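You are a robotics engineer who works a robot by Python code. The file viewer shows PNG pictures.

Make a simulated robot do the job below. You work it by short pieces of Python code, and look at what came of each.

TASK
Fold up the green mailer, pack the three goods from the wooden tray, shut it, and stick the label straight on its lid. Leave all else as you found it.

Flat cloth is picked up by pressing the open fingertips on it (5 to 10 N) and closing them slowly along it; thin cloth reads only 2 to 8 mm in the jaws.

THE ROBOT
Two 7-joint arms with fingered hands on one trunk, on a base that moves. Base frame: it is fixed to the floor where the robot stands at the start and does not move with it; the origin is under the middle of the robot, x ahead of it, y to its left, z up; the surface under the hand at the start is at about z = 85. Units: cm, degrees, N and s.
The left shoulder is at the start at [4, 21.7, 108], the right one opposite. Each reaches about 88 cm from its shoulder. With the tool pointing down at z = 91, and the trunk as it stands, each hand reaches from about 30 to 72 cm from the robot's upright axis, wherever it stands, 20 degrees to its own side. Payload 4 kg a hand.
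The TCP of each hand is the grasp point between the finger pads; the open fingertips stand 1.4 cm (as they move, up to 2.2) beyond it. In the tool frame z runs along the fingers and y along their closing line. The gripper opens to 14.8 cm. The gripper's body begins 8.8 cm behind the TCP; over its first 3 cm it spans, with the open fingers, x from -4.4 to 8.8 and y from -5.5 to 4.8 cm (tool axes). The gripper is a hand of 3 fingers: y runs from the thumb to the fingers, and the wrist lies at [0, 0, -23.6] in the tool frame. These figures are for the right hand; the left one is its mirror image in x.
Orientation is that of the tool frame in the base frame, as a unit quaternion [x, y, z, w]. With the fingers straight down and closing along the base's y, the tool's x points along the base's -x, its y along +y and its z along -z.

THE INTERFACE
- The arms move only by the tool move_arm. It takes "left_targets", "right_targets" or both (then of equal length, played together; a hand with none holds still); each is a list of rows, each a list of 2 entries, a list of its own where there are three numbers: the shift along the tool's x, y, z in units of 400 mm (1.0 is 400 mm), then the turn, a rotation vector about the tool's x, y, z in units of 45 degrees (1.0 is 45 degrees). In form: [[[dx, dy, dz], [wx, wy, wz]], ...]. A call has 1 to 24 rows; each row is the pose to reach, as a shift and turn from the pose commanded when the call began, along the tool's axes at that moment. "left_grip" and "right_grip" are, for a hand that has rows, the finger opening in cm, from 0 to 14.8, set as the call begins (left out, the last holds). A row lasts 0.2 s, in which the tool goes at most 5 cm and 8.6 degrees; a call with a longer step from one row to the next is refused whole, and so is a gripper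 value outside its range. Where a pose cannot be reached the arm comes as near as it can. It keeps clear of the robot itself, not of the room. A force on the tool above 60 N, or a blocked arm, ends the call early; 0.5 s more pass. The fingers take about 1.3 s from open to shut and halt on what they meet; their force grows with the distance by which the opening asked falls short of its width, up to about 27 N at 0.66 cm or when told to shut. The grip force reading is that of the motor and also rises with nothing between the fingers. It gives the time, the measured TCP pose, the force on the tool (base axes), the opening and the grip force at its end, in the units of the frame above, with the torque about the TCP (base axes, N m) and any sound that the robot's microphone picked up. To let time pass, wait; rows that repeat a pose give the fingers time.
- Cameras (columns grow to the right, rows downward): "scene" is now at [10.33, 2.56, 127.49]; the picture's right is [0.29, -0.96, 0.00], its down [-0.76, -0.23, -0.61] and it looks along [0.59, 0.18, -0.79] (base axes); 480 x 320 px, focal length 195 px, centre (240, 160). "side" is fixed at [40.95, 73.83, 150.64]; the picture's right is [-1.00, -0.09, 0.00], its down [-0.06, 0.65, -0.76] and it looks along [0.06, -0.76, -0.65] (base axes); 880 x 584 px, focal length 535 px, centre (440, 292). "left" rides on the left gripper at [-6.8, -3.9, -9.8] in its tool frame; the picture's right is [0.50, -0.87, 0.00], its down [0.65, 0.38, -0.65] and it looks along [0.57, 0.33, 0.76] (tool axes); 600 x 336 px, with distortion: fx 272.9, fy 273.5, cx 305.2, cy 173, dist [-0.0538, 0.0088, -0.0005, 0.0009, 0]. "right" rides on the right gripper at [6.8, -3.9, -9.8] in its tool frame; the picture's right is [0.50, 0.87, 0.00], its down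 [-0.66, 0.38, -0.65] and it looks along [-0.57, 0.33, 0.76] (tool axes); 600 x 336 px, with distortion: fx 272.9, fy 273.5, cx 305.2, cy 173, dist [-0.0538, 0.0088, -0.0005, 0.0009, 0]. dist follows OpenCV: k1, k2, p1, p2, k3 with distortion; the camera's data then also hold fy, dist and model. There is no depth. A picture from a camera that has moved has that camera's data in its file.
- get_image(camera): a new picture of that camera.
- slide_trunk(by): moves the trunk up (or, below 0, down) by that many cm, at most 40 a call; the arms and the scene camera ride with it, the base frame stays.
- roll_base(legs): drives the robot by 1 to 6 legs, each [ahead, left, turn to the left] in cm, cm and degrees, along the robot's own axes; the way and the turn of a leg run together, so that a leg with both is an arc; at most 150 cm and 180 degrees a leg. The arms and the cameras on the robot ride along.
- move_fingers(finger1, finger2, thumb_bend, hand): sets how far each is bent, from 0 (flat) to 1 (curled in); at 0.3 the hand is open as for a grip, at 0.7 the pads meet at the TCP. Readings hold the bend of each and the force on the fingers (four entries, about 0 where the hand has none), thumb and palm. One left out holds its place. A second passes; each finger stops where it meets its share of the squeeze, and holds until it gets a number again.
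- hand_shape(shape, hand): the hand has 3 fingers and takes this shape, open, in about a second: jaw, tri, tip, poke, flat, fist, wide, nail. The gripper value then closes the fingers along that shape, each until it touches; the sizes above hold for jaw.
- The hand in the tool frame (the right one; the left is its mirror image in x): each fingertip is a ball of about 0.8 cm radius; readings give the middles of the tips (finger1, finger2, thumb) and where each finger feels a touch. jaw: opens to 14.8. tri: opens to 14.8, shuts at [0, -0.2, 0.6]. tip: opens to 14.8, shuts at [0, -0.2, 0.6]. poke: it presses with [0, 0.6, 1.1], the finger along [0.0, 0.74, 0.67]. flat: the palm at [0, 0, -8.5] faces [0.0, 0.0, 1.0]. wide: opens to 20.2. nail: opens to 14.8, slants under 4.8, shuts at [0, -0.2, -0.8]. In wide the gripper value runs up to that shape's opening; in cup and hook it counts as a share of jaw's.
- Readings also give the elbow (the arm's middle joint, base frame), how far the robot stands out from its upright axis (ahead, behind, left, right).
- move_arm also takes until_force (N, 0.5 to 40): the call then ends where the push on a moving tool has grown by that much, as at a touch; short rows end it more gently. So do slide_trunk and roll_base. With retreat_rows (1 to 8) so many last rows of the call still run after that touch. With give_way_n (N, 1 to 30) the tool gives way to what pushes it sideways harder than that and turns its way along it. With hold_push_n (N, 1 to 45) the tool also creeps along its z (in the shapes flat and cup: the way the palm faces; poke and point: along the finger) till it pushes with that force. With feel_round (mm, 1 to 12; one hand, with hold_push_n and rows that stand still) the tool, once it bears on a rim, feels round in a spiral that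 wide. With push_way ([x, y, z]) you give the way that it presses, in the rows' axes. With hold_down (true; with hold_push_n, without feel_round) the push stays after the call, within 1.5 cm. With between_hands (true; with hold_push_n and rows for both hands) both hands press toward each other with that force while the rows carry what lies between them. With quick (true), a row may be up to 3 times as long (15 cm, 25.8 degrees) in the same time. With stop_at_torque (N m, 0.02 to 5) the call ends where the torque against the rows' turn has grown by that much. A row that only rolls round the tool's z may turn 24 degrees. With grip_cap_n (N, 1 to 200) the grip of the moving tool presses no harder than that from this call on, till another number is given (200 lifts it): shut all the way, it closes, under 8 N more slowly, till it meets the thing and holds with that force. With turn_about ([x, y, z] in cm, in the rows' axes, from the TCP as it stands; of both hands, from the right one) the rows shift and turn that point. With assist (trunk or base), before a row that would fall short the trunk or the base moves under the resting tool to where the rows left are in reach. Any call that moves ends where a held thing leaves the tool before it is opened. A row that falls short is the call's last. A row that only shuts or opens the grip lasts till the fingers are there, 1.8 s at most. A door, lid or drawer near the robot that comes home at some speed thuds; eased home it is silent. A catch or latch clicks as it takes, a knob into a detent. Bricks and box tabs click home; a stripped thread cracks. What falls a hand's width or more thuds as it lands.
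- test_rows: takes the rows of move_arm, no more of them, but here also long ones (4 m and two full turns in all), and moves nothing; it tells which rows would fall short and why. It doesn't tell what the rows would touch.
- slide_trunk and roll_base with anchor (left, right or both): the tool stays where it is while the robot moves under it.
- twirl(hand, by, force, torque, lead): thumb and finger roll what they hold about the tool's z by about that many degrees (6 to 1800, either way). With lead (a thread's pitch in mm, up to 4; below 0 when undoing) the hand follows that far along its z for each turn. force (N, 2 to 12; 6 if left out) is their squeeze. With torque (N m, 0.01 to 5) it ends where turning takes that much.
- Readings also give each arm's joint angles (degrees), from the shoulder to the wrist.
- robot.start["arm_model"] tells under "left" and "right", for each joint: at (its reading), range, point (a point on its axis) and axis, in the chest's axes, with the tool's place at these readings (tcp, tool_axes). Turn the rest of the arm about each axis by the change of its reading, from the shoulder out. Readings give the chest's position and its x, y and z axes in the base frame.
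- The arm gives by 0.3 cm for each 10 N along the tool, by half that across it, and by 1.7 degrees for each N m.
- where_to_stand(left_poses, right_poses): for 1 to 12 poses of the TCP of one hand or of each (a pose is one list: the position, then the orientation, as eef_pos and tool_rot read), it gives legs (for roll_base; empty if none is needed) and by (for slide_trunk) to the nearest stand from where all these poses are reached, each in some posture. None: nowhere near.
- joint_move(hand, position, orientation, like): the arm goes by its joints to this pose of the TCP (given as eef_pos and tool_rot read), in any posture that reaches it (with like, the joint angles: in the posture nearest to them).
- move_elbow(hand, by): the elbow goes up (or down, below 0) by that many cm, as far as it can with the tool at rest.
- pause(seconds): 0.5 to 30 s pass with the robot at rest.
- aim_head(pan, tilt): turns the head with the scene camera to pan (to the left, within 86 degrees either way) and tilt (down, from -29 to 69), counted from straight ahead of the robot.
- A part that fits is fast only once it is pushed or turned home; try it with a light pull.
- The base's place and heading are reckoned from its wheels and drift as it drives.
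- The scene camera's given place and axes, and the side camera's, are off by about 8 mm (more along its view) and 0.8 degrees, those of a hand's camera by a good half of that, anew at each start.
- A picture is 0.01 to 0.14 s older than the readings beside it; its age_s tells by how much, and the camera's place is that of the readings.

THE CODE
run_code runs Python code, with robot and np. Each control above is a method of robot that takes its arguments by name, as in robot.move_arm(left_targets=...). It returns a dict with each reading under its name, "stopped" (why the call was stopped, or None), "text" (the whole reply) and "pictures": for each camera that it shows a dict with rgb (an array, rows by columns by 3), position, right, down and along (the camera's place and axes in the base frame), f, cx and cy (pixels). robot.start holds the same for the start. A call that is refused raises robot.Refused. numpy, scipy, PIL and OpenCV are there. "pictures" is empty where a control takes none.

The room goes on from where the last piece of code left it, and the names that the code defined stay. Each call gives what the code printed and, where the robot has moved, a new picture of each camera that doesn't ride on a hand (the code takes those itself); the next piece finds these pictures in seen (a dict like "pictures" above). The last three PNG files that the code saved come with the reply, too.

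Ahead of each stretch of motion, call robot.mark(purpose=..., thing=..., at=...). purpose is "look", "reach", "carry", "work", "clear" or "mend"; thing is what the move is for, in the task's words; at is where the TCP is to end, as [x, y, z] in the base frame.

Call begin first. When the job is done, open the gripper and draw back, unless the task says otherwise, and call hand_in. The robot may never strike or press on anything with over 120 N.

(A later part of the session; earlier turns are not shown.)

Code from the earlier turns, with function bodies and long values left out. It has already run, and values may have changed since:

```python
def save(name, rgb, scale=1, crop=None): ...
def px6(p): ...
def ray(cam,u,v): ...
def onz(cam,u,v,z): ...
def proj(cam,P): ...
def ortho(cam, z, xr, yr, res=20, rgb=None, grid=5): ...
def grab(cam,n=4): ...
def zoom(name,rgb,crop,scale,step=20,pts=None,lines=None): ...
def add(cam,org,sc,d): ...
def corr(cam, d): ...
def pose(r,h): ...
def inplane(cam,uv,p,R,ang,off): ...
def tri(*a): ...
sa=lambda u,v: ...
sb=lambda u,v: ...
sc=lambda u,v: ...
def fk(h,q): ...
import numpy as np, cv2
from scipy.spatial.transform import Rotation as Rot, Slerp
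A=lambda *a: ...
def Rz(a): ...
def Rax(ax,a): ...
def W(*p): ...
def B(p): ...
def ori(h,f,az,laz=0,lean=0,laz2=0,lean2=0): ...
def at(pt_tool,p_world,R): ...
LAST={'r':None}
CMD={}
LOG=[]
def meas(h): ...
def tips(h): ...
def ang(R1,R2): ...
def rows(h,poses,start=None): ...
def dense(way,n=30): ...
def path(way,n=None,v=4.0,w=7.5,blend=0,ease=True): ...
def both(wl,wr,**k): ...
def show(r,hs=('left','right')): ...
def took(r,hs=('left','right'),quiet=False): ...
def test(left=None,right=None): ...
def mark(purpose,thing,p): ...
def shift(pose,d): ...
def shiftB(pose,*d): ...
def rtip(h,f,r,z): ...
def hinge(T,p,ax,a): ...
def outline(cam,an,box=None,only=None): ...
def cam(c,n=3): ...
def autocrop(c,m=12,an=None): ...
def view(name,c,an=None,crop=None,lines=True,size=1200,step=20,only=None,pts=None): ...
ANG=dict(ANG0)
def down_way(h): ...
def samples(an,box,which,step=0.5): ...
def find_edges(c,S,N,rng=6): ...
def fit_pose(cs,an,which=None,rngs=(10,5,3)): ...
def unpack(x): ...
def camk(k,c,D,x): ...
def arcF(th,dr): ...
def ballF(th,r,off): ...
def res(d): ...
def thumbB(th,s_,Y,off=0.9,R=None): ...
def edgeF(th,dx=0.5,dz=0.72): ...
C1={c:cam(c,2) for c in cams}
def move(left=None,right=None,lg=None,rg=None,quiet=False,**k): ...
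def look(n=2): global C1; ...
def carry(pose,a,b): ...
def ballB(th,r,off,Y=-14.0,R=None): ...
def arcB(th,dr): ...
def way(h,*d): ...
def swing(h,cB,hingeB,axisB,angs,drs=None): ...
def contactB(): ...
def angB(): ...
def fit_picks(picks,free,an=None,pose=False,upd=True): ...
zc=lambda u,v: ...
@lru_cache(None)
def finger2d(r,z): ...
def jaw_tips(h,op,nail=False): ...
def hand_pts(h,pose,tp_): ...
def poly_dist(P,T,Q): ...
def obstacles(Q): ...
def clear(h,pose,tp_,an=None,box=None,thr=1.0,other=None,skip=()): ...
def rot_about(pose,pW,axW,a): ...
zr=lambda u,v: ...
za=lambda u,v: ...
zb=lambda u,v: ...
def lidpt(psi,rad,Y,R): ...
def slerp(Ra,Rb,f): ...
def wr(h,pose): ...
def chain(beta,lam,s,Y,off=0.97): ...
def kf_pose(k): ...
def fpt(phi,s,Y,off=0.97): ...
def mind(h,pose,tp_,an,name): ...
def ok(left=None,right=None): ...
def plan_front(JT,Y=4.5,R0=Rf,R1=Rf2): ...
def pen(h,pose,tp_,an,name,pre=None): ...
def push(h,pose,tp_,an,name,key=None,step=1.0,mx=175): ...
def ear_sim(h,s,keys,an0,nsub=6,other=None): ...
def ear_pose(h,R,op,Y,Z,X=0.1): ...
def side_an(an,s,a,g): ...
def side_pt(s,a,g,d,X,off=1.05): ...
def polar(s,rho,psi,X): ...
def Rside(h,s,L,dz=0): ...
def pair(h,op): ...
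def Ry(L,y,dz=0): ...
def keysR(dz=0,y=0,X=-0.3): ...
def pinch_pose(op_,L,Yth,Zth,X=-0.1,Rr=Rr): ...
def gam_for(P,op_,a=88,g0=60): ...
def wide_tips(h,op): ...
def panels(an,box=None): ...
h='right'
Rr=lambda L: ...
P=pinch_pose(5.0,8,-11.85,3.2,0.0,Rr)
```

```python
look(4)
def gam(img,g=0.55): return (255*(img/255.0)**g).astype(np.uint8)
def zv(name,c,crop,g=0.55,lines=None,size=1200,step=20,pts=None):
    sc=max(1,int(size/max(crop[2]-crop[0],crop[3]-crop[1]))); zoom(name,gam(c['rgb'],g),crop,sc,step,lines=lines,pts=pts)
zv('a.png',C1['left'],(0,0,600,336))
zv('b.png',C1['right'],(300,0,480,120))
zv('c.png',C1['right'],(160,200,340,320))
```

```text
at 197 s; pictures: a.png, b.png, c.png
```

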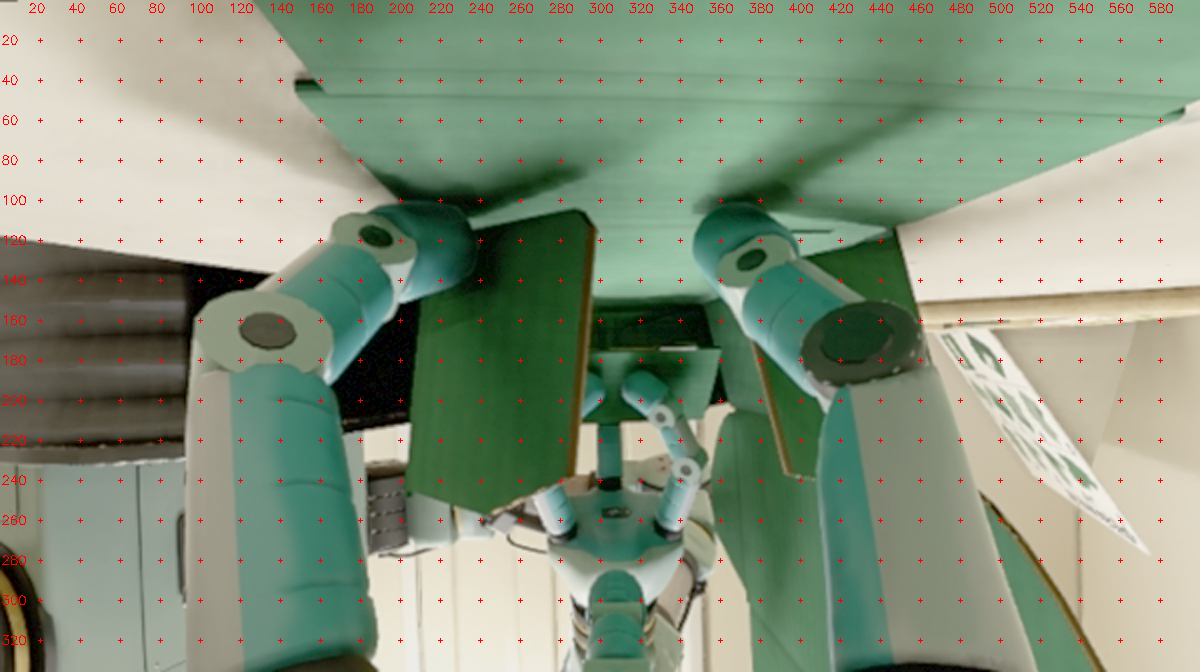

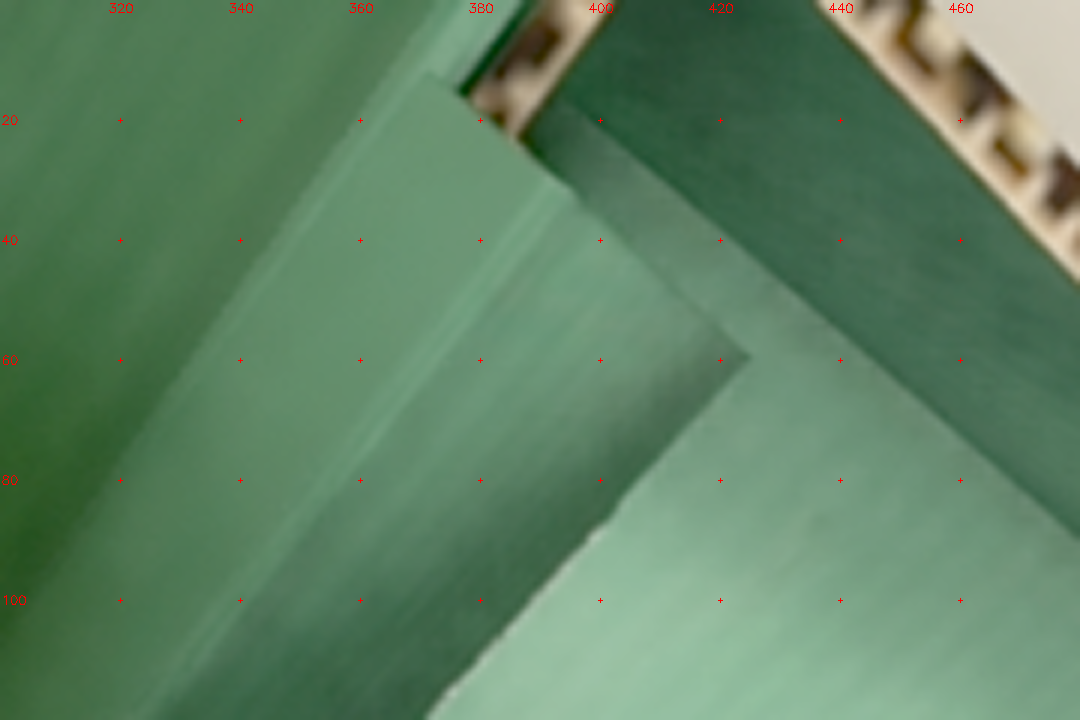

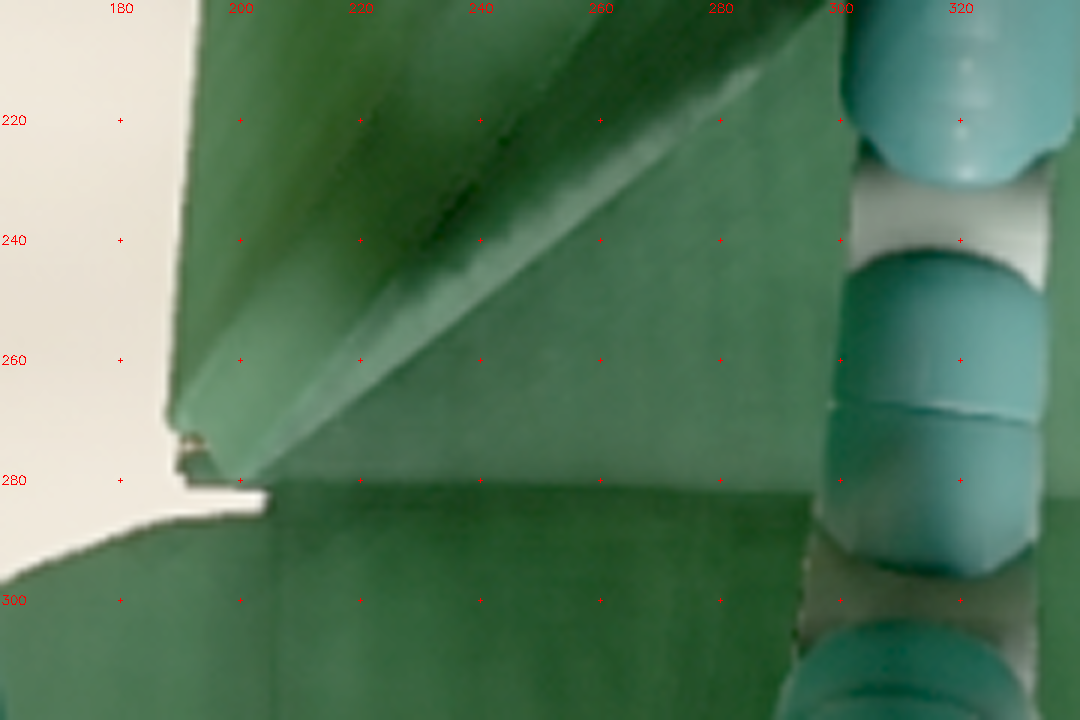

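```python
CL=cam('left',8)
zv('a.png',CL,(280,135,380,220),g=0.45,step=10)
an=side_an(ANG,-1,90,133)
zv('b.png',CL,(280,135,380,220),g=0.45,step=10,lines=outline(CL,an,only=['iR','oR','eBR','eFR','sR','Bk']))
zv('c.png',C1['right'],(160,0,480,336),g=0.55,lines=outline(C1['right'],an,only=['iR','oR','eBR','eFR','sR','Bk','F']))
```

```text
at 197 s; pictures: a.png, b.png, c.png
```

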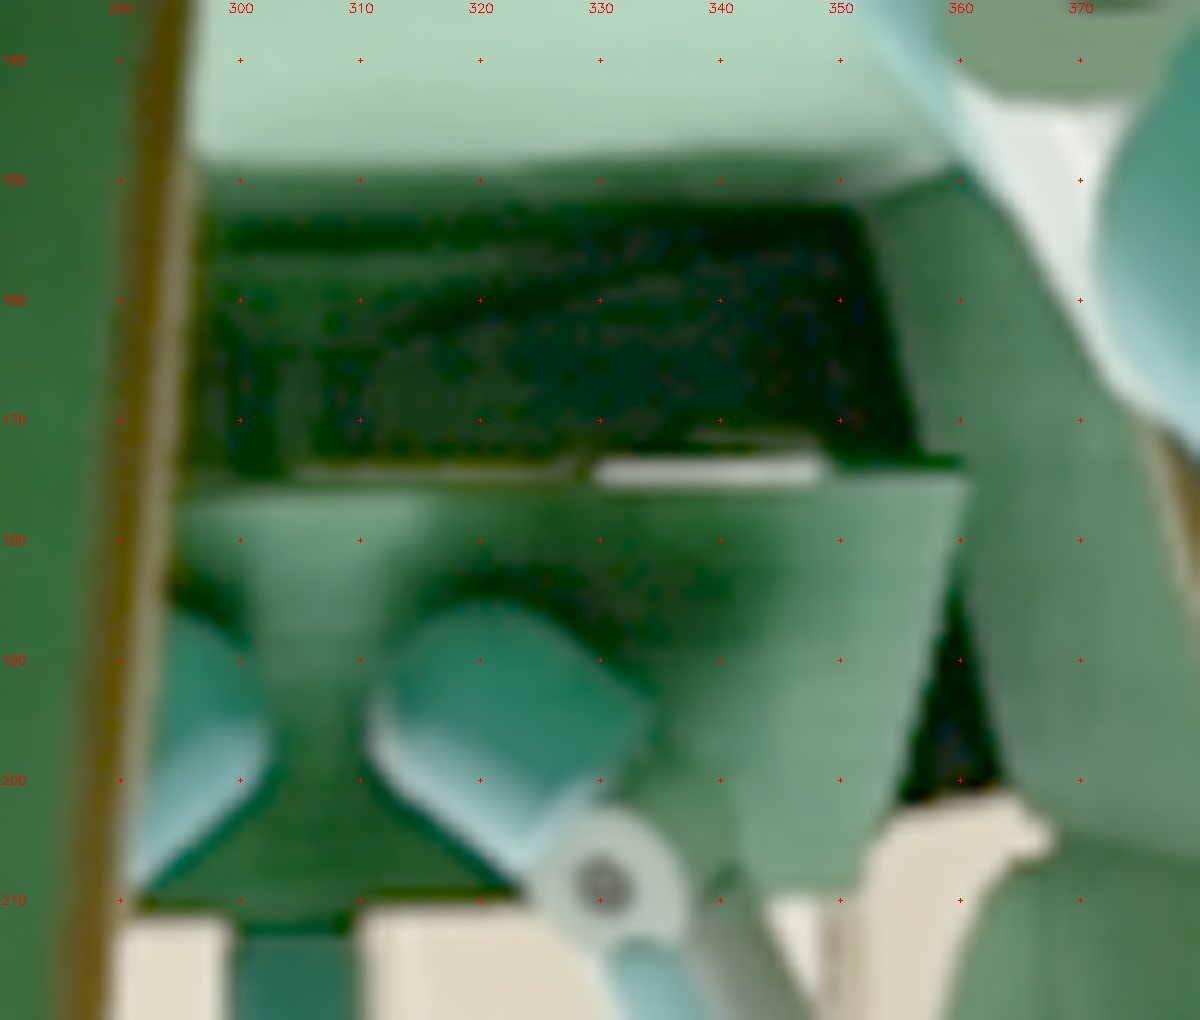

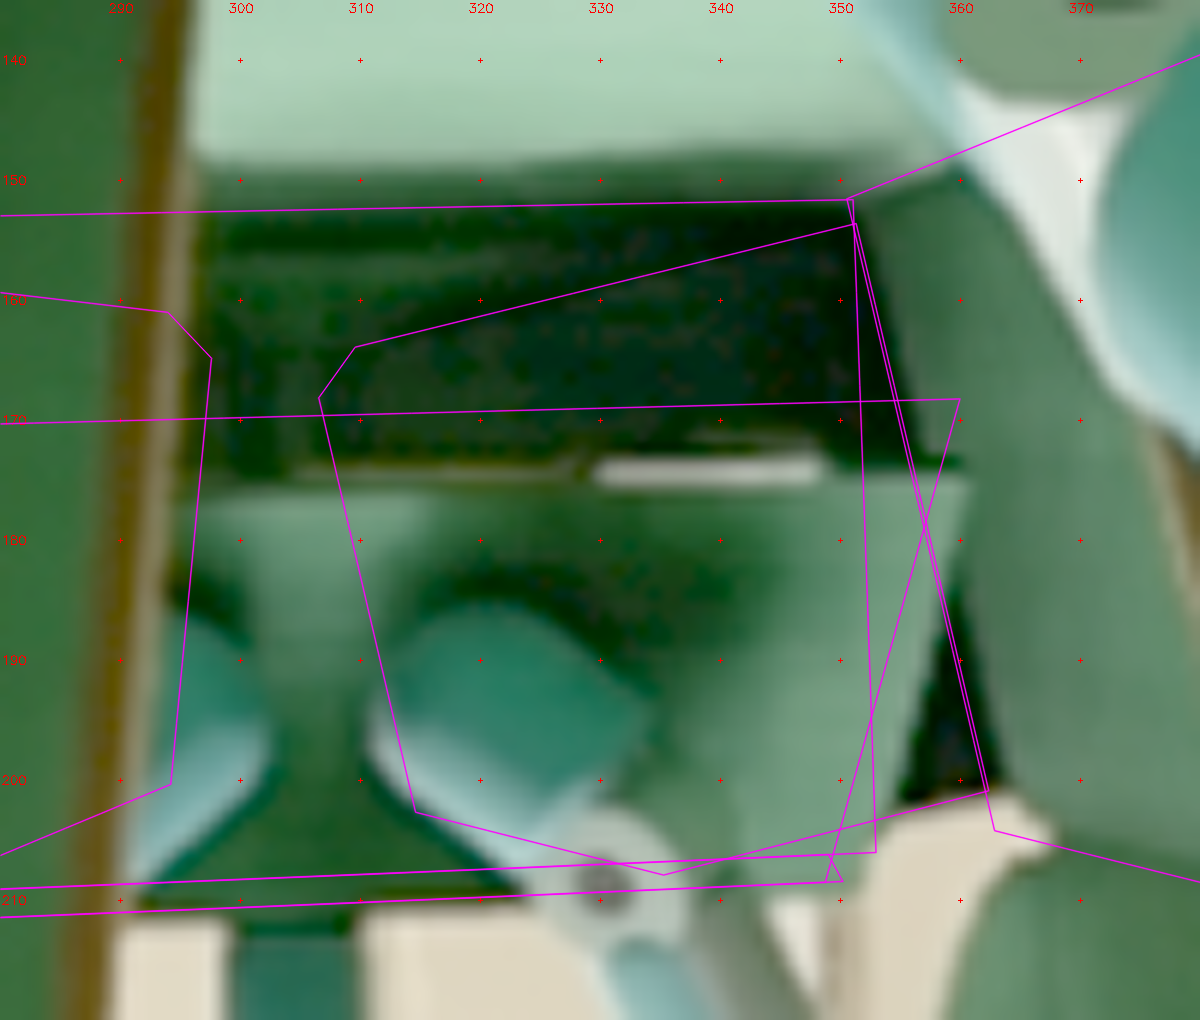

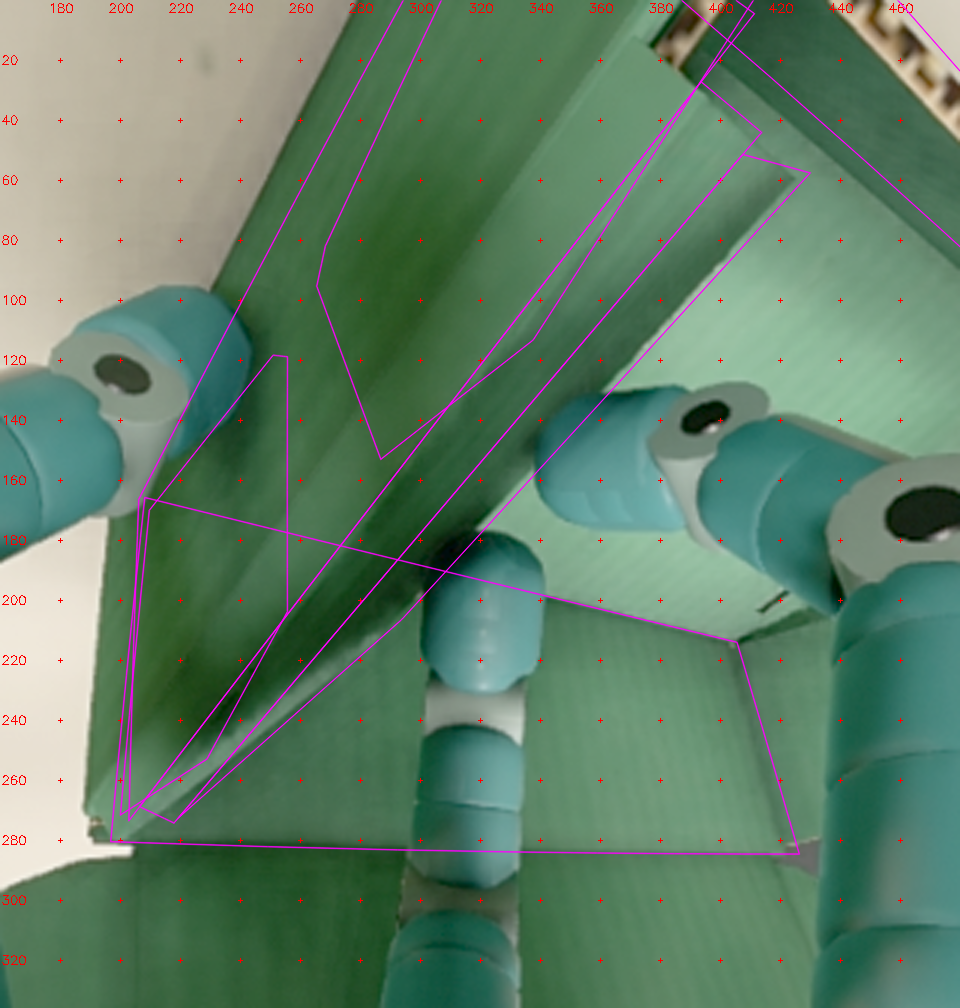

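```python
for l in LOG[-22:]:
    print(l['t'],l['left_shape'],l['left_bend'],l['left_fingertips'],l['left_finger forces'],B(l['left_eef_pos']).round(2))
print(B(CMD['left'][0]),B(meas('left')[0]))
```

```text
164.9 nail [0.48, 0.48, 0.48] [[-4.23, 2.5, 0.62], [4.19, 2.35, 0.6], [-0.04, -4.87, 0.65]] [14.3, 6.1, 0.1, 0.1, 0.1, 0.0] [-2.06  8.35  1.8 ]
168.7 nail [0.48, 0.48, 0.48] [[-4.23, 2.5, 0.62], [4.22, 2.5, 0.63], [-0.04, -4.87, 0.65]] [0.0, 0.1, 0.1, 0.0, 0.0, 0.1] [-3.05 17.34  6.89]
169.6 wide [0.06, 0.05, 0.01] [[-9.54, 5.35, -1.13], [9.54, 5.58, -1.18], [0.0, -10.73, -1.08]] [0.0, 0.1, 0.1, 0.0, 0.0, 0.0] [-3.04 17.31  6.85]
171.4 wide [0.05, 0.04, 0.0] [[-9.54, 5.48, -1.22], [9.47, 5.54, -1.22], [0.08, -10.79, -1.32]] [0.1, 0.0, 0.0, 0.0, 0.1, 0.0] [-2.9  15.2   6.84]
174.2 wide [0.06, 0.04, 0.0] [[-9.37, 5.45, -1.1], [9.47, 5.54, -1.22], [-0.05, -10.93, -1.46]] [2.5, 0.0, 0.0, 0.0, 0.6, 0.0] [-2.32 10.97  6.66]
176.6 wide [0.05, 0.04, 0.0] [[-9.49, 5.49, -1.2], [9.47, 5.54, -1.22], [0.02, -10.87, -1.33]] [1.4, 0.0, 0.0, 0.0, 0.0, 0.0] [-2.5  12.25  5.96]
178.2 fingers [0.24, 0.04, 0.07] [[-7.75, 4.4, 0.26], [9.47, 5.54, -1.22], [0.0, -10.41, -0.74]] [1.6, 0.0, 0.1, 0.0, 0.0, 0.0] [-2.49 12.27  5.93]
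180.7 fingers [0.34, 0.04, 0.15] [[-6.46, 3.57, 0.81], [9.47, 5.54, -1.22], [0.01, -9.71, -0.28]] [1.2, 0.0, 0.1, 0.0, 0.2, 0.0] [-2.49 12.27  5.94]
181.3 fingers [0.34, 0.04, 0.13] [[-6.46, 3.57, 0.81], [9.47, 5.54, -1.22], [0.05, -9.7, -0.27]] [1.3, 0.0, 0.0, 0.0, 0.3, 0.0] [-2.49 12.27  5.93]
181.9 fingers [0.34, 0.04, 0.13] [[-6.46, 3.57, 0.81], [9.47, 5.54, -1.22], [0.05, -9.7, -0.27]] [1.2, 0.1, 0.0, 0.1, 0.1, 0.0] [-2.5  12.27  5.93]
182.5 fingers [0.34, 0.04, 0.13] [[-6.46, 3.57, 0.81], [9.47, 5.54, -1.22], [0.05, -9.7, -0.27]] [1.2, 0.0, 0.0, 0.1, 0.1, 0.0] [-2.5  12.27  5.93]
183.6 fingers [0.36, 0.04, 0.3] [[-6.09, 3.49, 0.61], [9.47, 5.54, -1.22], [-0.03, -6.07, 1.25]] [1.8, 0.1, 0.0, 0.0, 1.5, 0.0] [-2.49 12.29  5.93]
184.7 fingers [0.4, 0.04, 0.31] [[-5.38, 3.13, 0.74], [9.47, 5.54, -1.22], [-0.01, -4.9, 1.52]] [1.7, 0.0, 0.0, 0.0, 1.3, 0.0] [-2.49 12.29  5.93]
185.7 fingers [0.4, 0.04, 0.31] [[-5.38, 3.13, 0.74], [9.47, 5.54, -1.22], [-0.02, -4.67, 1.55]] [1.7, 0.1, 0.0, 0.1, 1.3, 0.0] [-2.48 12.29  5.93]
186.4 fingers [0.4, 0.04, 0.31] [[-5.38, 3.13, 0.74], [9.47, 5.54, -1.22], [-0.02, -4.67, 1.55]] [1.7, 0.0, 0.1, 0.0, 1.2, 0.1] [-2.48 12.29  5.93]
187.5 fingers [0.43, 0.04, 0.32] [[-4.95, 2.82, 0.82], [9.47, 5.54, -1.22], [0.01, -3.85, 1.5]] [1.9, 0.1, 0.0, 0.0, 1.0, 0.0] [-2.06 12.58  5.12]
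189.1 fingers [0.5, 0.04, 0.67] [[-3.93, 2.11, 0.8], [9.47, 5.54, -1.22], [-0.01, -3.37, 1.38]] [1.6, 0.0, 0.0, 0.0, 0.7, 0.0] [-2.06 12.56  5.14]
191.2 fingers [0.5, 0.04, 0.67] [[-3.93, 2.11, 0.8], [9.47, 5.54, -1.22], [0.0, -3.3, 1.56]] [1.7, 0.1, 0.0, 0.0, 0.5, 0.0] [-2.05 12.55  5.14]
192.3 fingers [0.5, 0.04, 0.67] [[-3.8, 2.28, 0.75], [9.47, 5.54, -1.22], [-0.01, -3.29, 1.46]] [1.7, 0.0, 0.0, 0.1, 0.6, 0.0] [-2.09 12.19  4.12]
193.7 fingers [0.5, 0.04, 0.67] [[-3.71, 2.45, 0.78], [9.47, 5.54, -1.22], [-0.03, -3.22, 1.44]] [4.5, 0.0, 0.0, 0.1, 7.8, 0.0] [-1.88 12.26  3.38]
195.6 fingers [0.5, 0.04, 0.67] [[-3.71, 2.45, 0.78], [9.47, 5.54, -1.22], [-0.03, -3.09, 1.38]] [5.0, 0.0, 0.0, 0.1, 8.5, 0.0] [-1.86 12.26  3.36]
197.4 fingers [0.5, 0.04, 0.67] [[-3.7, 2.53, 0.92], [9.47, 5.54, -1.22], [-0.03, -3.09, 1.38]] [4.9, 0.0, 0.0, 0.0, 10.4, 0.1] [-1.89 12.25  3.25]
[-1.88 12.26  3.38] [-1.89 12.25  3.25]
at 197 s; pictures: none, as the robot has not moved
```

```python
ANG.update(side_an(ANG,-1,90,127))
def sim_ears(h,T,keys,an0,S='L',nsub=5,other=None):
    an=dict(an0)
    for P0,P1 in zip(keys[:-1],keys[1:]):
        for t in np.linspace(0,1,nsub+1)[1:]:
            P=(P0[0]+(P1[0]-P0[0])*t,P0[1]@Rot.from_rotvec(Rot.from_matrix(P0[1].T@P1[1]).as_rotvec()*t).as_matrix())
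            a=push(h,P,T,an,'eF'+S); b=push(h,P,T,an,'eB'+S)
            print('tips',B(P[0]+P[1]@T[0]).round(1),B(P[0]+P[1]@T[2]).round(1),'eF %.0f %s %.1f z%.1f'%(an['eF'+S],a[0],a[1],a[2][2]),'eB %.0f %s %.1f z%.1f'%(an['eB'+S],b[0],b[1],b[2][2]),'|',clear(h,P,T,an,thr=0.7,skip=('eF'+S,'eB'+S),other=other))
        print()
    return an
oth=hand_pts('right',meas('right'),LAST['r']['right_fingertips'])
TL=[A(-3.9,2.15,0.8),A(9.47,5.54,-1.22),A(0,-3.3,1.5)]
RL=CMD['left'][1]; mid=(TL[0]+TL[2])/2
K=[CMD['left'],at(mid,W(-1.0,12.5,2.6),RL),at(mid,W(0.2,11.4,2.6),RL),at(mid,W(0.2,7.0,2.4),RL)]
an=sim_ears('left',TL,K,ANG,other=oth)
print(ANG)
```

```text
tips [-5.4 12.8  1.3] [ 1.3 12.5  1.5] eF 55 f0_tip 0.0 z1.4 eB 80 f2_tip 0.1 z1.5 | f0_tip/oL 0.2 f2_tip/oL 0.3 f0_dist/oL 0.4 f0_tip/table 0.5 f2_dist/oL 0.6 f2_tip/table 0.7
tips [-5.2 12.7  1.6] [ 1.6 12.5  1.8] eF 59 f0_tip -0.0 z1.7 eB 80 f2_tip 0.0 z1.8 | f0_tip/oL 0.5 f2_tip/oL 0.6 f0_dist/oL 0.7
tips [-4.9 12.7  1.9] [ 1.8 12.5  2.1] eF 63 f0_tip -0.0 z2.0 eB 80 f2_tip 0.0 z2.1 | 
tips [-4.6 12.7  2.2] [ 2.1 12.4  2.4] eF 66 f0_tip -0.0 z2.3 eB 80 f2_tip 0.0 z2.4 | 
tips [-4.4 12.6  2.5] [ 2.4 12.4  2.7] eF 69 f0_tip -0.0 z2.6 eB 80 f2_tip 0.0 z2.7 | 

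tips [-4.1 12.4  2.5] [ 2.6 12.2  2.7] eF 74 f0_tip -0.0 z2.6 eB 82 f2_tip 0.0 z2.7 | 
tips [-3.9 12.2  2.5] [ 2.8 11.9  2.7] eF 79 f0_tip 0.0 z2.6 eB 84 f2_tip -0.0 z2.7 | 
tips [-3.6 12.   2.5] [ 3.1 11.7  2.7] eF 83 f0_tip -0.0 z2.6 eB 87 f2_tip 0.0 z2.7 | 
tips [-3.4 11.7  2.5] [ 3.3 11.5  2.7] eF 87 f0_tip -0.0 z2.6 eB 90 f2_tip 0.0 z2.7 | 
tips [-3.2 11.5  2.5] [ 3.6 11.3  2.7] eF 91 f0_tip 0.0 z2.6 eB 94 f2_tip 0.0 z2.7 | 

tips [-3.2 10.6  2.5] [ 3.6 10.4  2.7] eF 104 f0_tip 0.0 z2.5 eB 108 f2_tip 0.0 z2.7 | 
tips [-3.2  9.8  2.4] [3.6 9.5 2.6] eF 117 f0_tip 0.0 z2.5 eB 121 f2_tip 0.0 z2.6 | 
tips [-3.2  8.9  2.4] [3.6 8.6 2.6] eF 128 f0_tip 0.0 z2.4 eB 132 f2_tip 0.0 z2.6 | 
tips [-3.2  8.   2.3] [3.6 7.8 2.5] eF 137 f0_tip 0.0 z2.4 eB 140 f2_tip -0.0 z2.5 | 
tips [-3.2  7.1  2.3] [3.6 6.9 2.5] eF 144 f0_tip 0.1 z2.4 eB 147 f2_tip 0.0 z2.5 | 

{'F': np.float64(82.79243197717952), 'Bk': np.float64(78.51959785852277), 'eFL': np.float64(43.06367900390856), 'eFR': 92, 'eBL': np.float64(78.95410765248766), 'eBR': 92, 'oL': 0, 'sL': 0, 'iL': 0, 'oR': 90, 'sR': 63.5, 'iR': 63.5, 'lid': np.float64(11.635832884009698), 'dL': np.float64(1.2585779335223362), 'dR': np.float64(2.8250543018026626), 'tuck': 0, 'roll': 0}
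at 197 s; pictures: none, as the robot has not moved
```

```python
def ear_frame(an,name):
    T=panels(an)[name][1]; sx=1 if name[1]=='B' else -1; sy=1 if name[2]=='L' else -1
    up=T[:3,0]*sx; ln=T[:3,1]*sy; out=-T[:3,2]; o=(T@A(sx*6.8,sy*10.52,0.135,1))[:3]
    return o,up,ln,out
def ear_grip(an,beta,hh=4.6,ll=4.4,name='eBL',back=0):
    o,up,ln,out=ear_frame(an,name); b=np.radians(beta)
    z=-(up*np.cos(b)+ln*np.sin(b)); y=-out; x=np.cross(y,z); R=np.stack([x,y,z],1)
    return at(A(0,-0.2,0.6),o+up*hh+ln*ll-z*back,R)
an1=dict(ANG,eBL=40,eFL=22)
def okq(**k): 
    return ok(**k)
for beta in (25,35):
    for an,op,back in ((an1,5,4.5),(an1,5,2),(an1,5,0),(an1,0.3,0),(dict(an1,eBL=65),0.3,0),(dict(an1,eBL=86),0.3,0),(dict(an1,eBL=86,Bk=90),0.3,0),(dict(an1,eBL=86,Bk=90),4,0)):
        P=ear_grip(an,beta,back=back); print(beta,an['eBL'],round(an['Bk']),op,back,B(P[0]).round(1),round(wr('left',P),1),round(ang(P[1],CMD['left'][1])),ok(left=[P]),'|',clear('left',P,wide_tips('left',op),an,thr=1.5,other=oth,skip=('eBL',) if op<1 else ()))
```

```text
25 40 79 5 4.5 [ 4.4 15.5 10.2] 56.7 29 OK | 
25 40 79 5 2 [ 4.6 14.7  7.8] 56.1 29 OK | palm/dL -0.3 f1_tip/eBL 1.0 f0_tip/eBL 1.3 f1_dist/eBL 1.4
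25 40 79 5 0 [ 4.8 14.   5.9] 55.7 29 OK | palm/dL -0.6 f1_tip/eBL 0.8 f0_tip/eBL 0.9 f1_dist/eBL 1.0 f0_dist/eBL 1.2
25 40 79 0.3 0 [ 4.8 14.   5.9] 55.7 29 OK | palm/dL -0.6
25 65 79 0.3 0 [ 3.6 12.4  6.2] 50.1 45 OK | 
25 86 79 0.3 0 [ 3.2 10.7  6.2] 46.9 63 OK | f1_mid/lid 1.4
25 86 90 0.3 0 [ 2.1 10.7  5.4] 41.5 61 OK | f1_mid/lid 1.4
25 86 90 4 0 [ 2.1 10.7  5.4] 41.5 61 OK | f1_mid/lid 0.4 f1_tip/eBL 0.5 f0_tip/eBL 0.5 f1_dist/eBL 0.7 f1_dist/lid 0.7 f1_dist/Bk 0.8 f0_dist/eBL 0.8 f1_prox/lid 1.1 f1_mid/Bk 1.2 f1_dist/dL 1.3 f1_mid/dL 1.3 f1_tip/Bk 1.3
35 40 79 5 4.5 [ 3.8 16.1  9.8] 55.6 22 OK | 
35 40 79 5 2 [ 4.3 15.   7.6] 55.0 22 OK | f1_tip/eBL 1.1 f0_tip/eBL 1.3
35 40 79 5 0 [ 4.7 14.1  5.9] 54.7 22 OK | f1_tip/eBL 0.8 f0_tip/eBL 0.8 f1_dist/eBL 1.0 palm/dL 1.0 f0_dist/eBL 1.1
35 40 79 0.3 0 [ 4.7 14.1  5.9] 54.7 22 OK | palm/dL 1.0
35 65 79 0.3 0 [ 3.5 12.4  6.1] 47.5 42 OK | 
35 86 79 0.3 0 [ 3.1 10.7  6.2] 43.1 61 OK | 
35 86 90 0.3 0 [ 2.  10.7  5.4] 38.1 61 OK | 
35 86 90 4 0 [ 2.  10.7  5.4] 38.1 61 OK | f1_tip/eBL 0.5 f0_tip/eBL 0.5 f1_dist/eBL 0.7 f0_dist/eBL 0.8 f1_dist/lid 1.2 f1_mid/lid 1.2 f1_dist/Bk 1.4
at 197 s; pictures: scene, side
```

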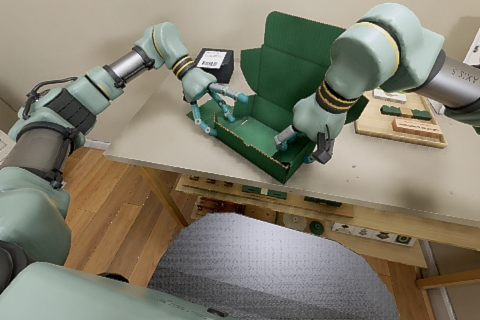

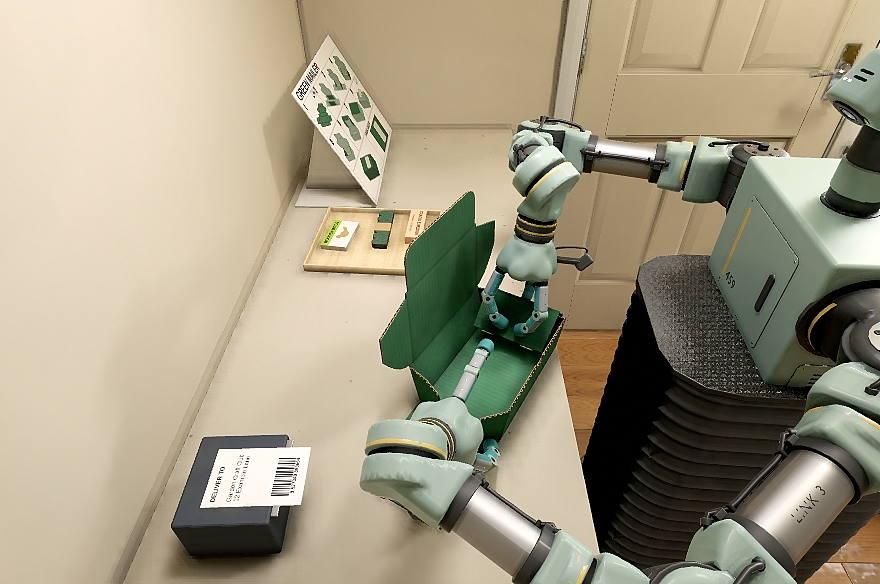

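```python
Ppre=ear_grip(an1,38,back=4.6)
P1=shiftB(CMD['left'],0.3,2.2,1.2); P2=shiftB(CMD['left'],0.8,5.0,3.0)
for P in (P1,P2): print(B(P[0]).round(1),clear('left',P,TL,an1,thr=0.8))
pp=path([P2,(W(1.0,17.3,9.6),Slerp([0,1],Rot.from_matrix([P2[1],Ppre[1]]))(0.5).as_matrix()),Ppre],v=2.0,w=5,blend=1.0)
for i,P in enumerate(pp):
    op=[6,max(6,20-3*(i+1)),5]
    print(i,B(P[0]).round(1),clear('left',P,wide_tips('left',op),an1,thr=1.0))
```

```text
[-1.6 14.5  4.6] f0_tip/eFL -0.8 f0_dist/eFL -0.4 f2_dist/eBL 0.5 f2_tip/eBL 0.8
[-1.1 17.3  6.4] f0_tip/eFL 0.3 f0_dist/eFL 0.8
0 [-0.6 17.3  7.1] f0_tip/eFL 0.7 f0_dist/eFL 0.8
1 [ 0.2 17.3  8.3] 
2 [ 1.  17.2  9.4] 
3 [ 2.  16.9  9.7] 
4 [ 3.1 16.5  9.7] 
5 [ 3.6 16.3  9.8]
at 197 s; pictures: none, as the robot has not moved
```

```python
mark('mend','green mailer: back-left ear',Ppre[0])
P2=shiftB(CMD['left'],0.6,5.3,3.0)
r=move(left=path([CMD['left'],shiftB(CMD['left'],0.1,1.6,1.3),P2],n=3,blend=0.6))
if not r['stopped']:
    pp=path([CMD['left'],(W(1.0,17.5,9.8),Slerp([0,1],Rot.from_matrix([P2[1],Ppre[1]]))(0.5).as_matrix()),Ppre],v=2.0,w=5,blend=1.0)
    r=move(left=pp,lg=5.0)
show(LAST['r'],('right',))
ANG.update(eBL=40,eFL=22)
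look(2); view('a.png',C1['side'],crop=(350,240,600,500)); view('b.png',C1['scene'],crop=(170,40,340,200)); view('c.png',C1['left'])
```

```text
t 198.6 stopped: stopped in row 3 (left hand): the held thing left the tool; the commanded pose is now the measured one
  left tcpB [-1.64 14.48  4.28] F_B [-0.94  0.1   0.8 ] open 4.76 gf 0.3 ff [0.5, 0.1, 0.1, 0.0, 0.0, 0.0] q [75.5, 46.4, -64.4, 74.4, -94.1, 114.4, 3.0]
     tipsB [[-5.11, 14.9, 2.34], [-1.15, 8.03, 13.23], [1.19, 14.92, 2.09]]
  + left_touch : [[-2.8, 1.71, 0.99], None, None]
  + right_touch : [[1.06, 1.3, 0.74], [-0.71, 1.17, 0.79], [0.01, -3.19, 0.74]]
  + left joints allow a turn about the tool's z of : [170.0, -170.0]
  + stopped in row 3 (left hand) : the held thing left the tool; the commanded pose is now the measured one
   left err [-0.36 -3.08 -2.1 ] 0.7 elbow [21.01, 55.51, 100.84]
t 198.6 stopped: stopped in row 3 (left hand): the held thing left the tool; the commanded pose is now the measured one
  right tcpB [ 0.29 -8.27  5.33] F_B [ 0.31 -0.63  0.7 ] open 4.86 gf 22.3 ff [10.6, 11.7, 0.0, 0.1, 20.6, 0.0] q [87.8, 21.6, -73.1, 114.7, -129.9, 113.4, 168.4]
     tipsB [[-0.78, -6.69, 5.81], [0.96, -6.65, 5.89], [0.47, -11.68, 3.84]]
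  + left_touch : [[-2.8, 1.71, 0.99], None, None]
  + right_touch : [[1.06, 1.3, 0.74], [-0.71, 1.17, 0.79], [0.01, -3.19, 0.74]]
  + left joints allow a turn about the tool's z of : [170.0, -170.0]
  + stopped in row 3 (left hand) : the held thing left the tool; the commanded pose is now the measured one
a.png crop (350, 240, 600, 500) scale 4
b.png crop (170, 40, 340, 200) scale 7
c.png crop (0, 0, 600, 336) scale 2
at 199 s; pictures: scene, side, a.png, b.png, c.png
```

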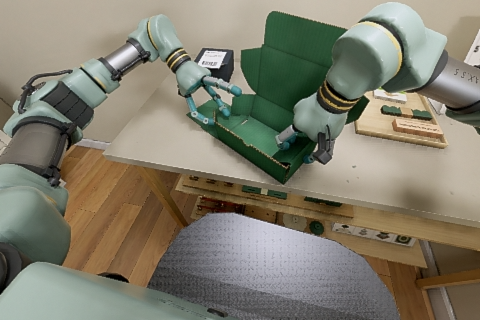

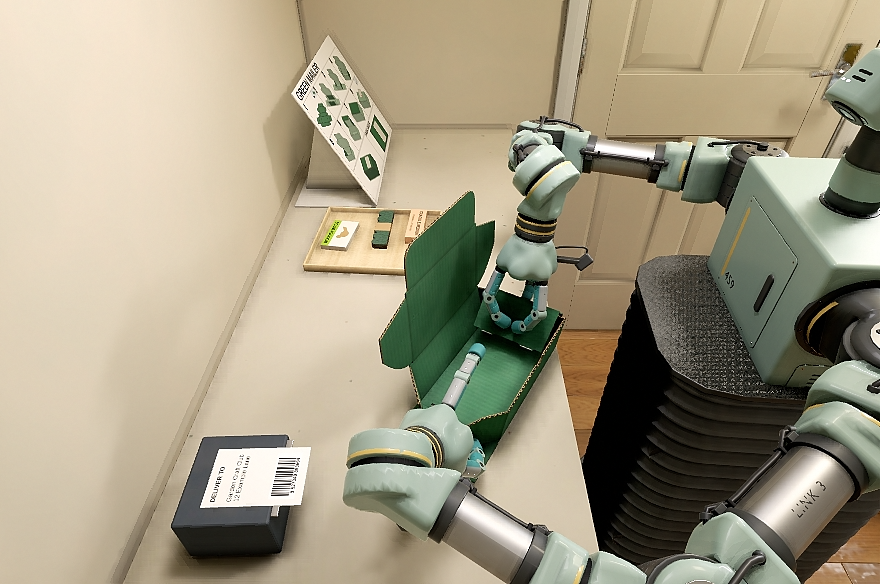

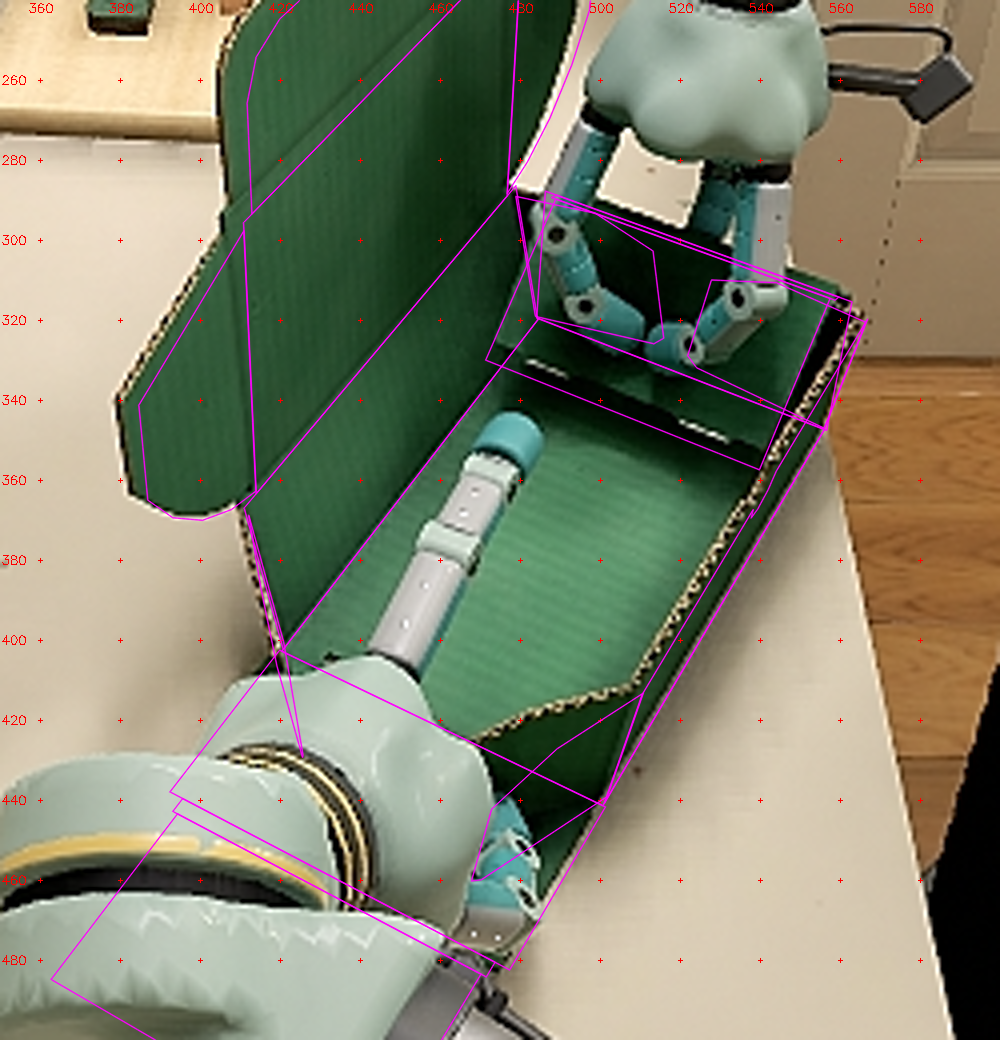

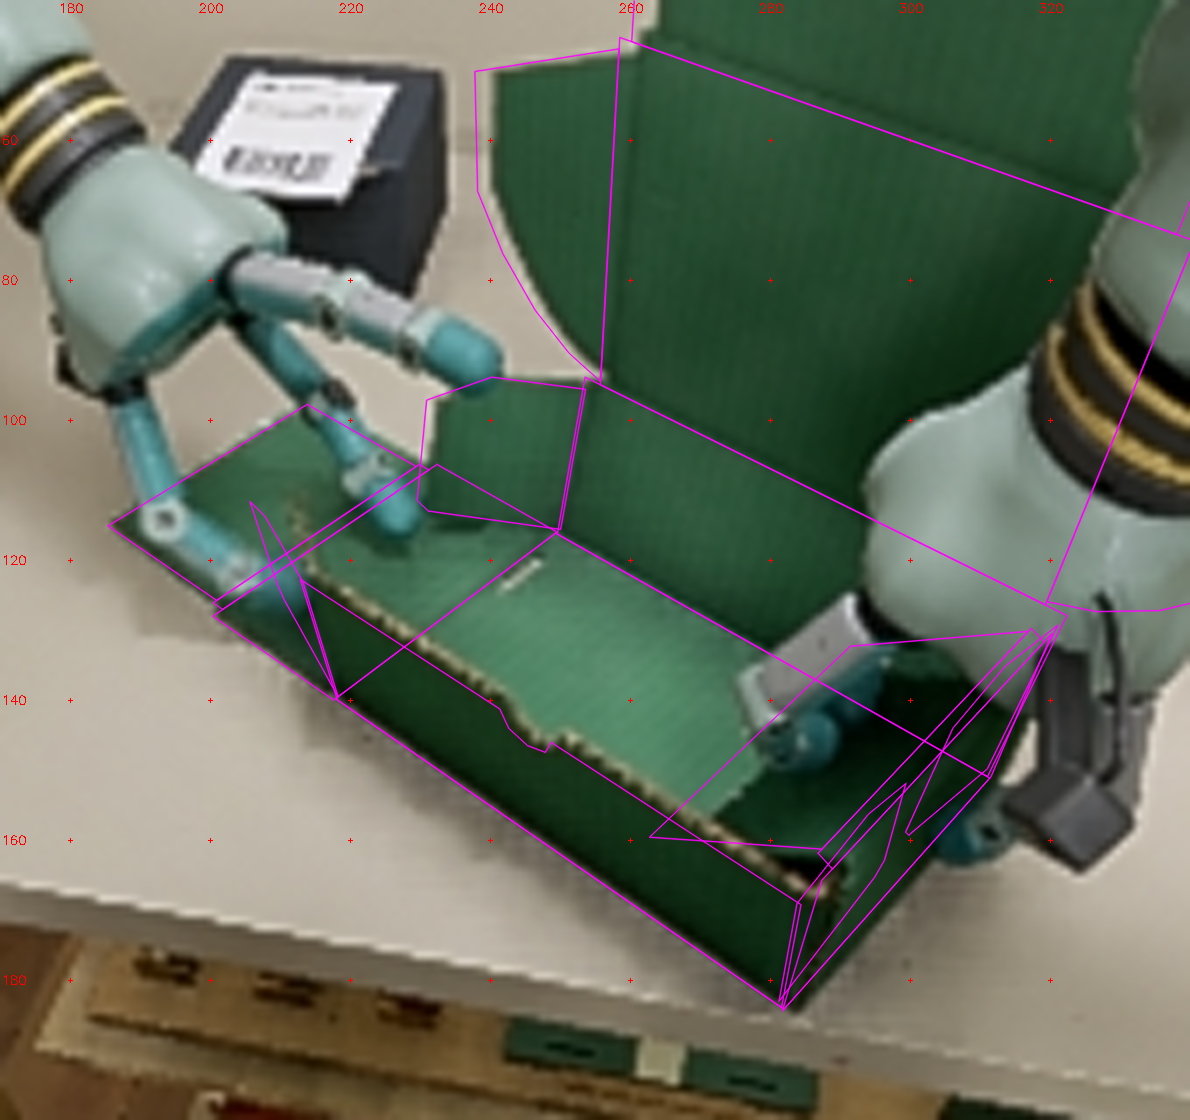

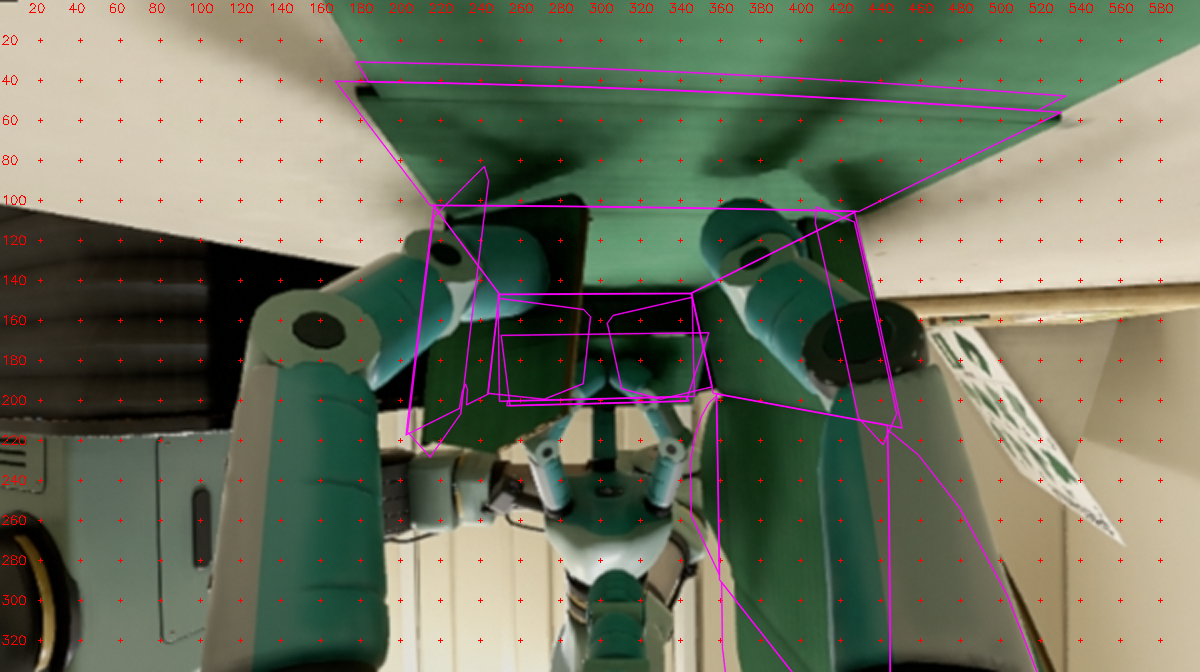

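```python
P2=(W(-1.2,17.3,6.4),CMD['left'][1])
pp=path([CMD['left'],P2,(W(0.8,17.6,9.8),Slerp([0,1],Rot.from_matrix([P2[1],Ppre[1]]))(0.5).as_matrix()),Ppre],v=2.2,w=5,blend=1.0)
print(len(pp))
r=move(left=pp,lg=5.0)
show(LAST['r'],('right',))
look(2); view('a.png',C1['side'],crop=(350,240,600,500)); view('b.png',C1['scene'],crop=(170,40,340,200)); view('c.png',C1['left'])
```

```text
7
t 201.9 stopped: None
  left tcpB [ 3.54 16.3   9.81] F_B [-0.49  0.32 -0.1 ] open 5.1 gf 0.0 ff [0.0, 0.0, 0.0, 0.1, 0.1, 0.0] q [87.2, 42.6, -66.9, 76.7, -106.9, 110.9, 18.3]
     tipsB [[0.67, 16.59, 8.18], [4.17, 13.14, 11.04], [6.24, 18.17, 8.82]]
  + right_touch : [[0.94, 1.32, 0.85], [-0.67, 1.19, 0.82], [0.04, -3.16, 0.71]]
  + left joints allow a turn about the tool's z of : [190.0, -160.0]
   left err [-0.08  0.03  0.02] 0.4 elbow [23.2, 54.01, 105.92]
t 201.9 stopped: None
  right tcpB [ 0.27 -8.17  5.37] F_B [0.77 0.48 1.5 ] open 4.82 gf 17.2 ff [9.0, 10.3, 0.0, 0.0, 16.7, 0.0] q [87.8, 21.6, -73.1, 114.9, -130.0, 113.5, 168.6]
     tipsB [[-0.8, -6.59, 5.85], [0.94, -6.55, 5.93], [0.43, -11.58, 3.89]]
  + right_touch : [[0.94, 1.32, 0.85], [-0.67, 1.19, 0.82], [0.04, -3.16, 0.71]]
  + left joints allow a turn about the tool's z of : [190.0, -160.0]
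a.png crop (350, 240, 600, 500) scale 4
b.png crop (170, 40, 340, 200) scale 7
c.png crop (0, 0, 600, 336) scale 2
at 202 s; pictures: scene, side, a.png, b.png, c.png
```

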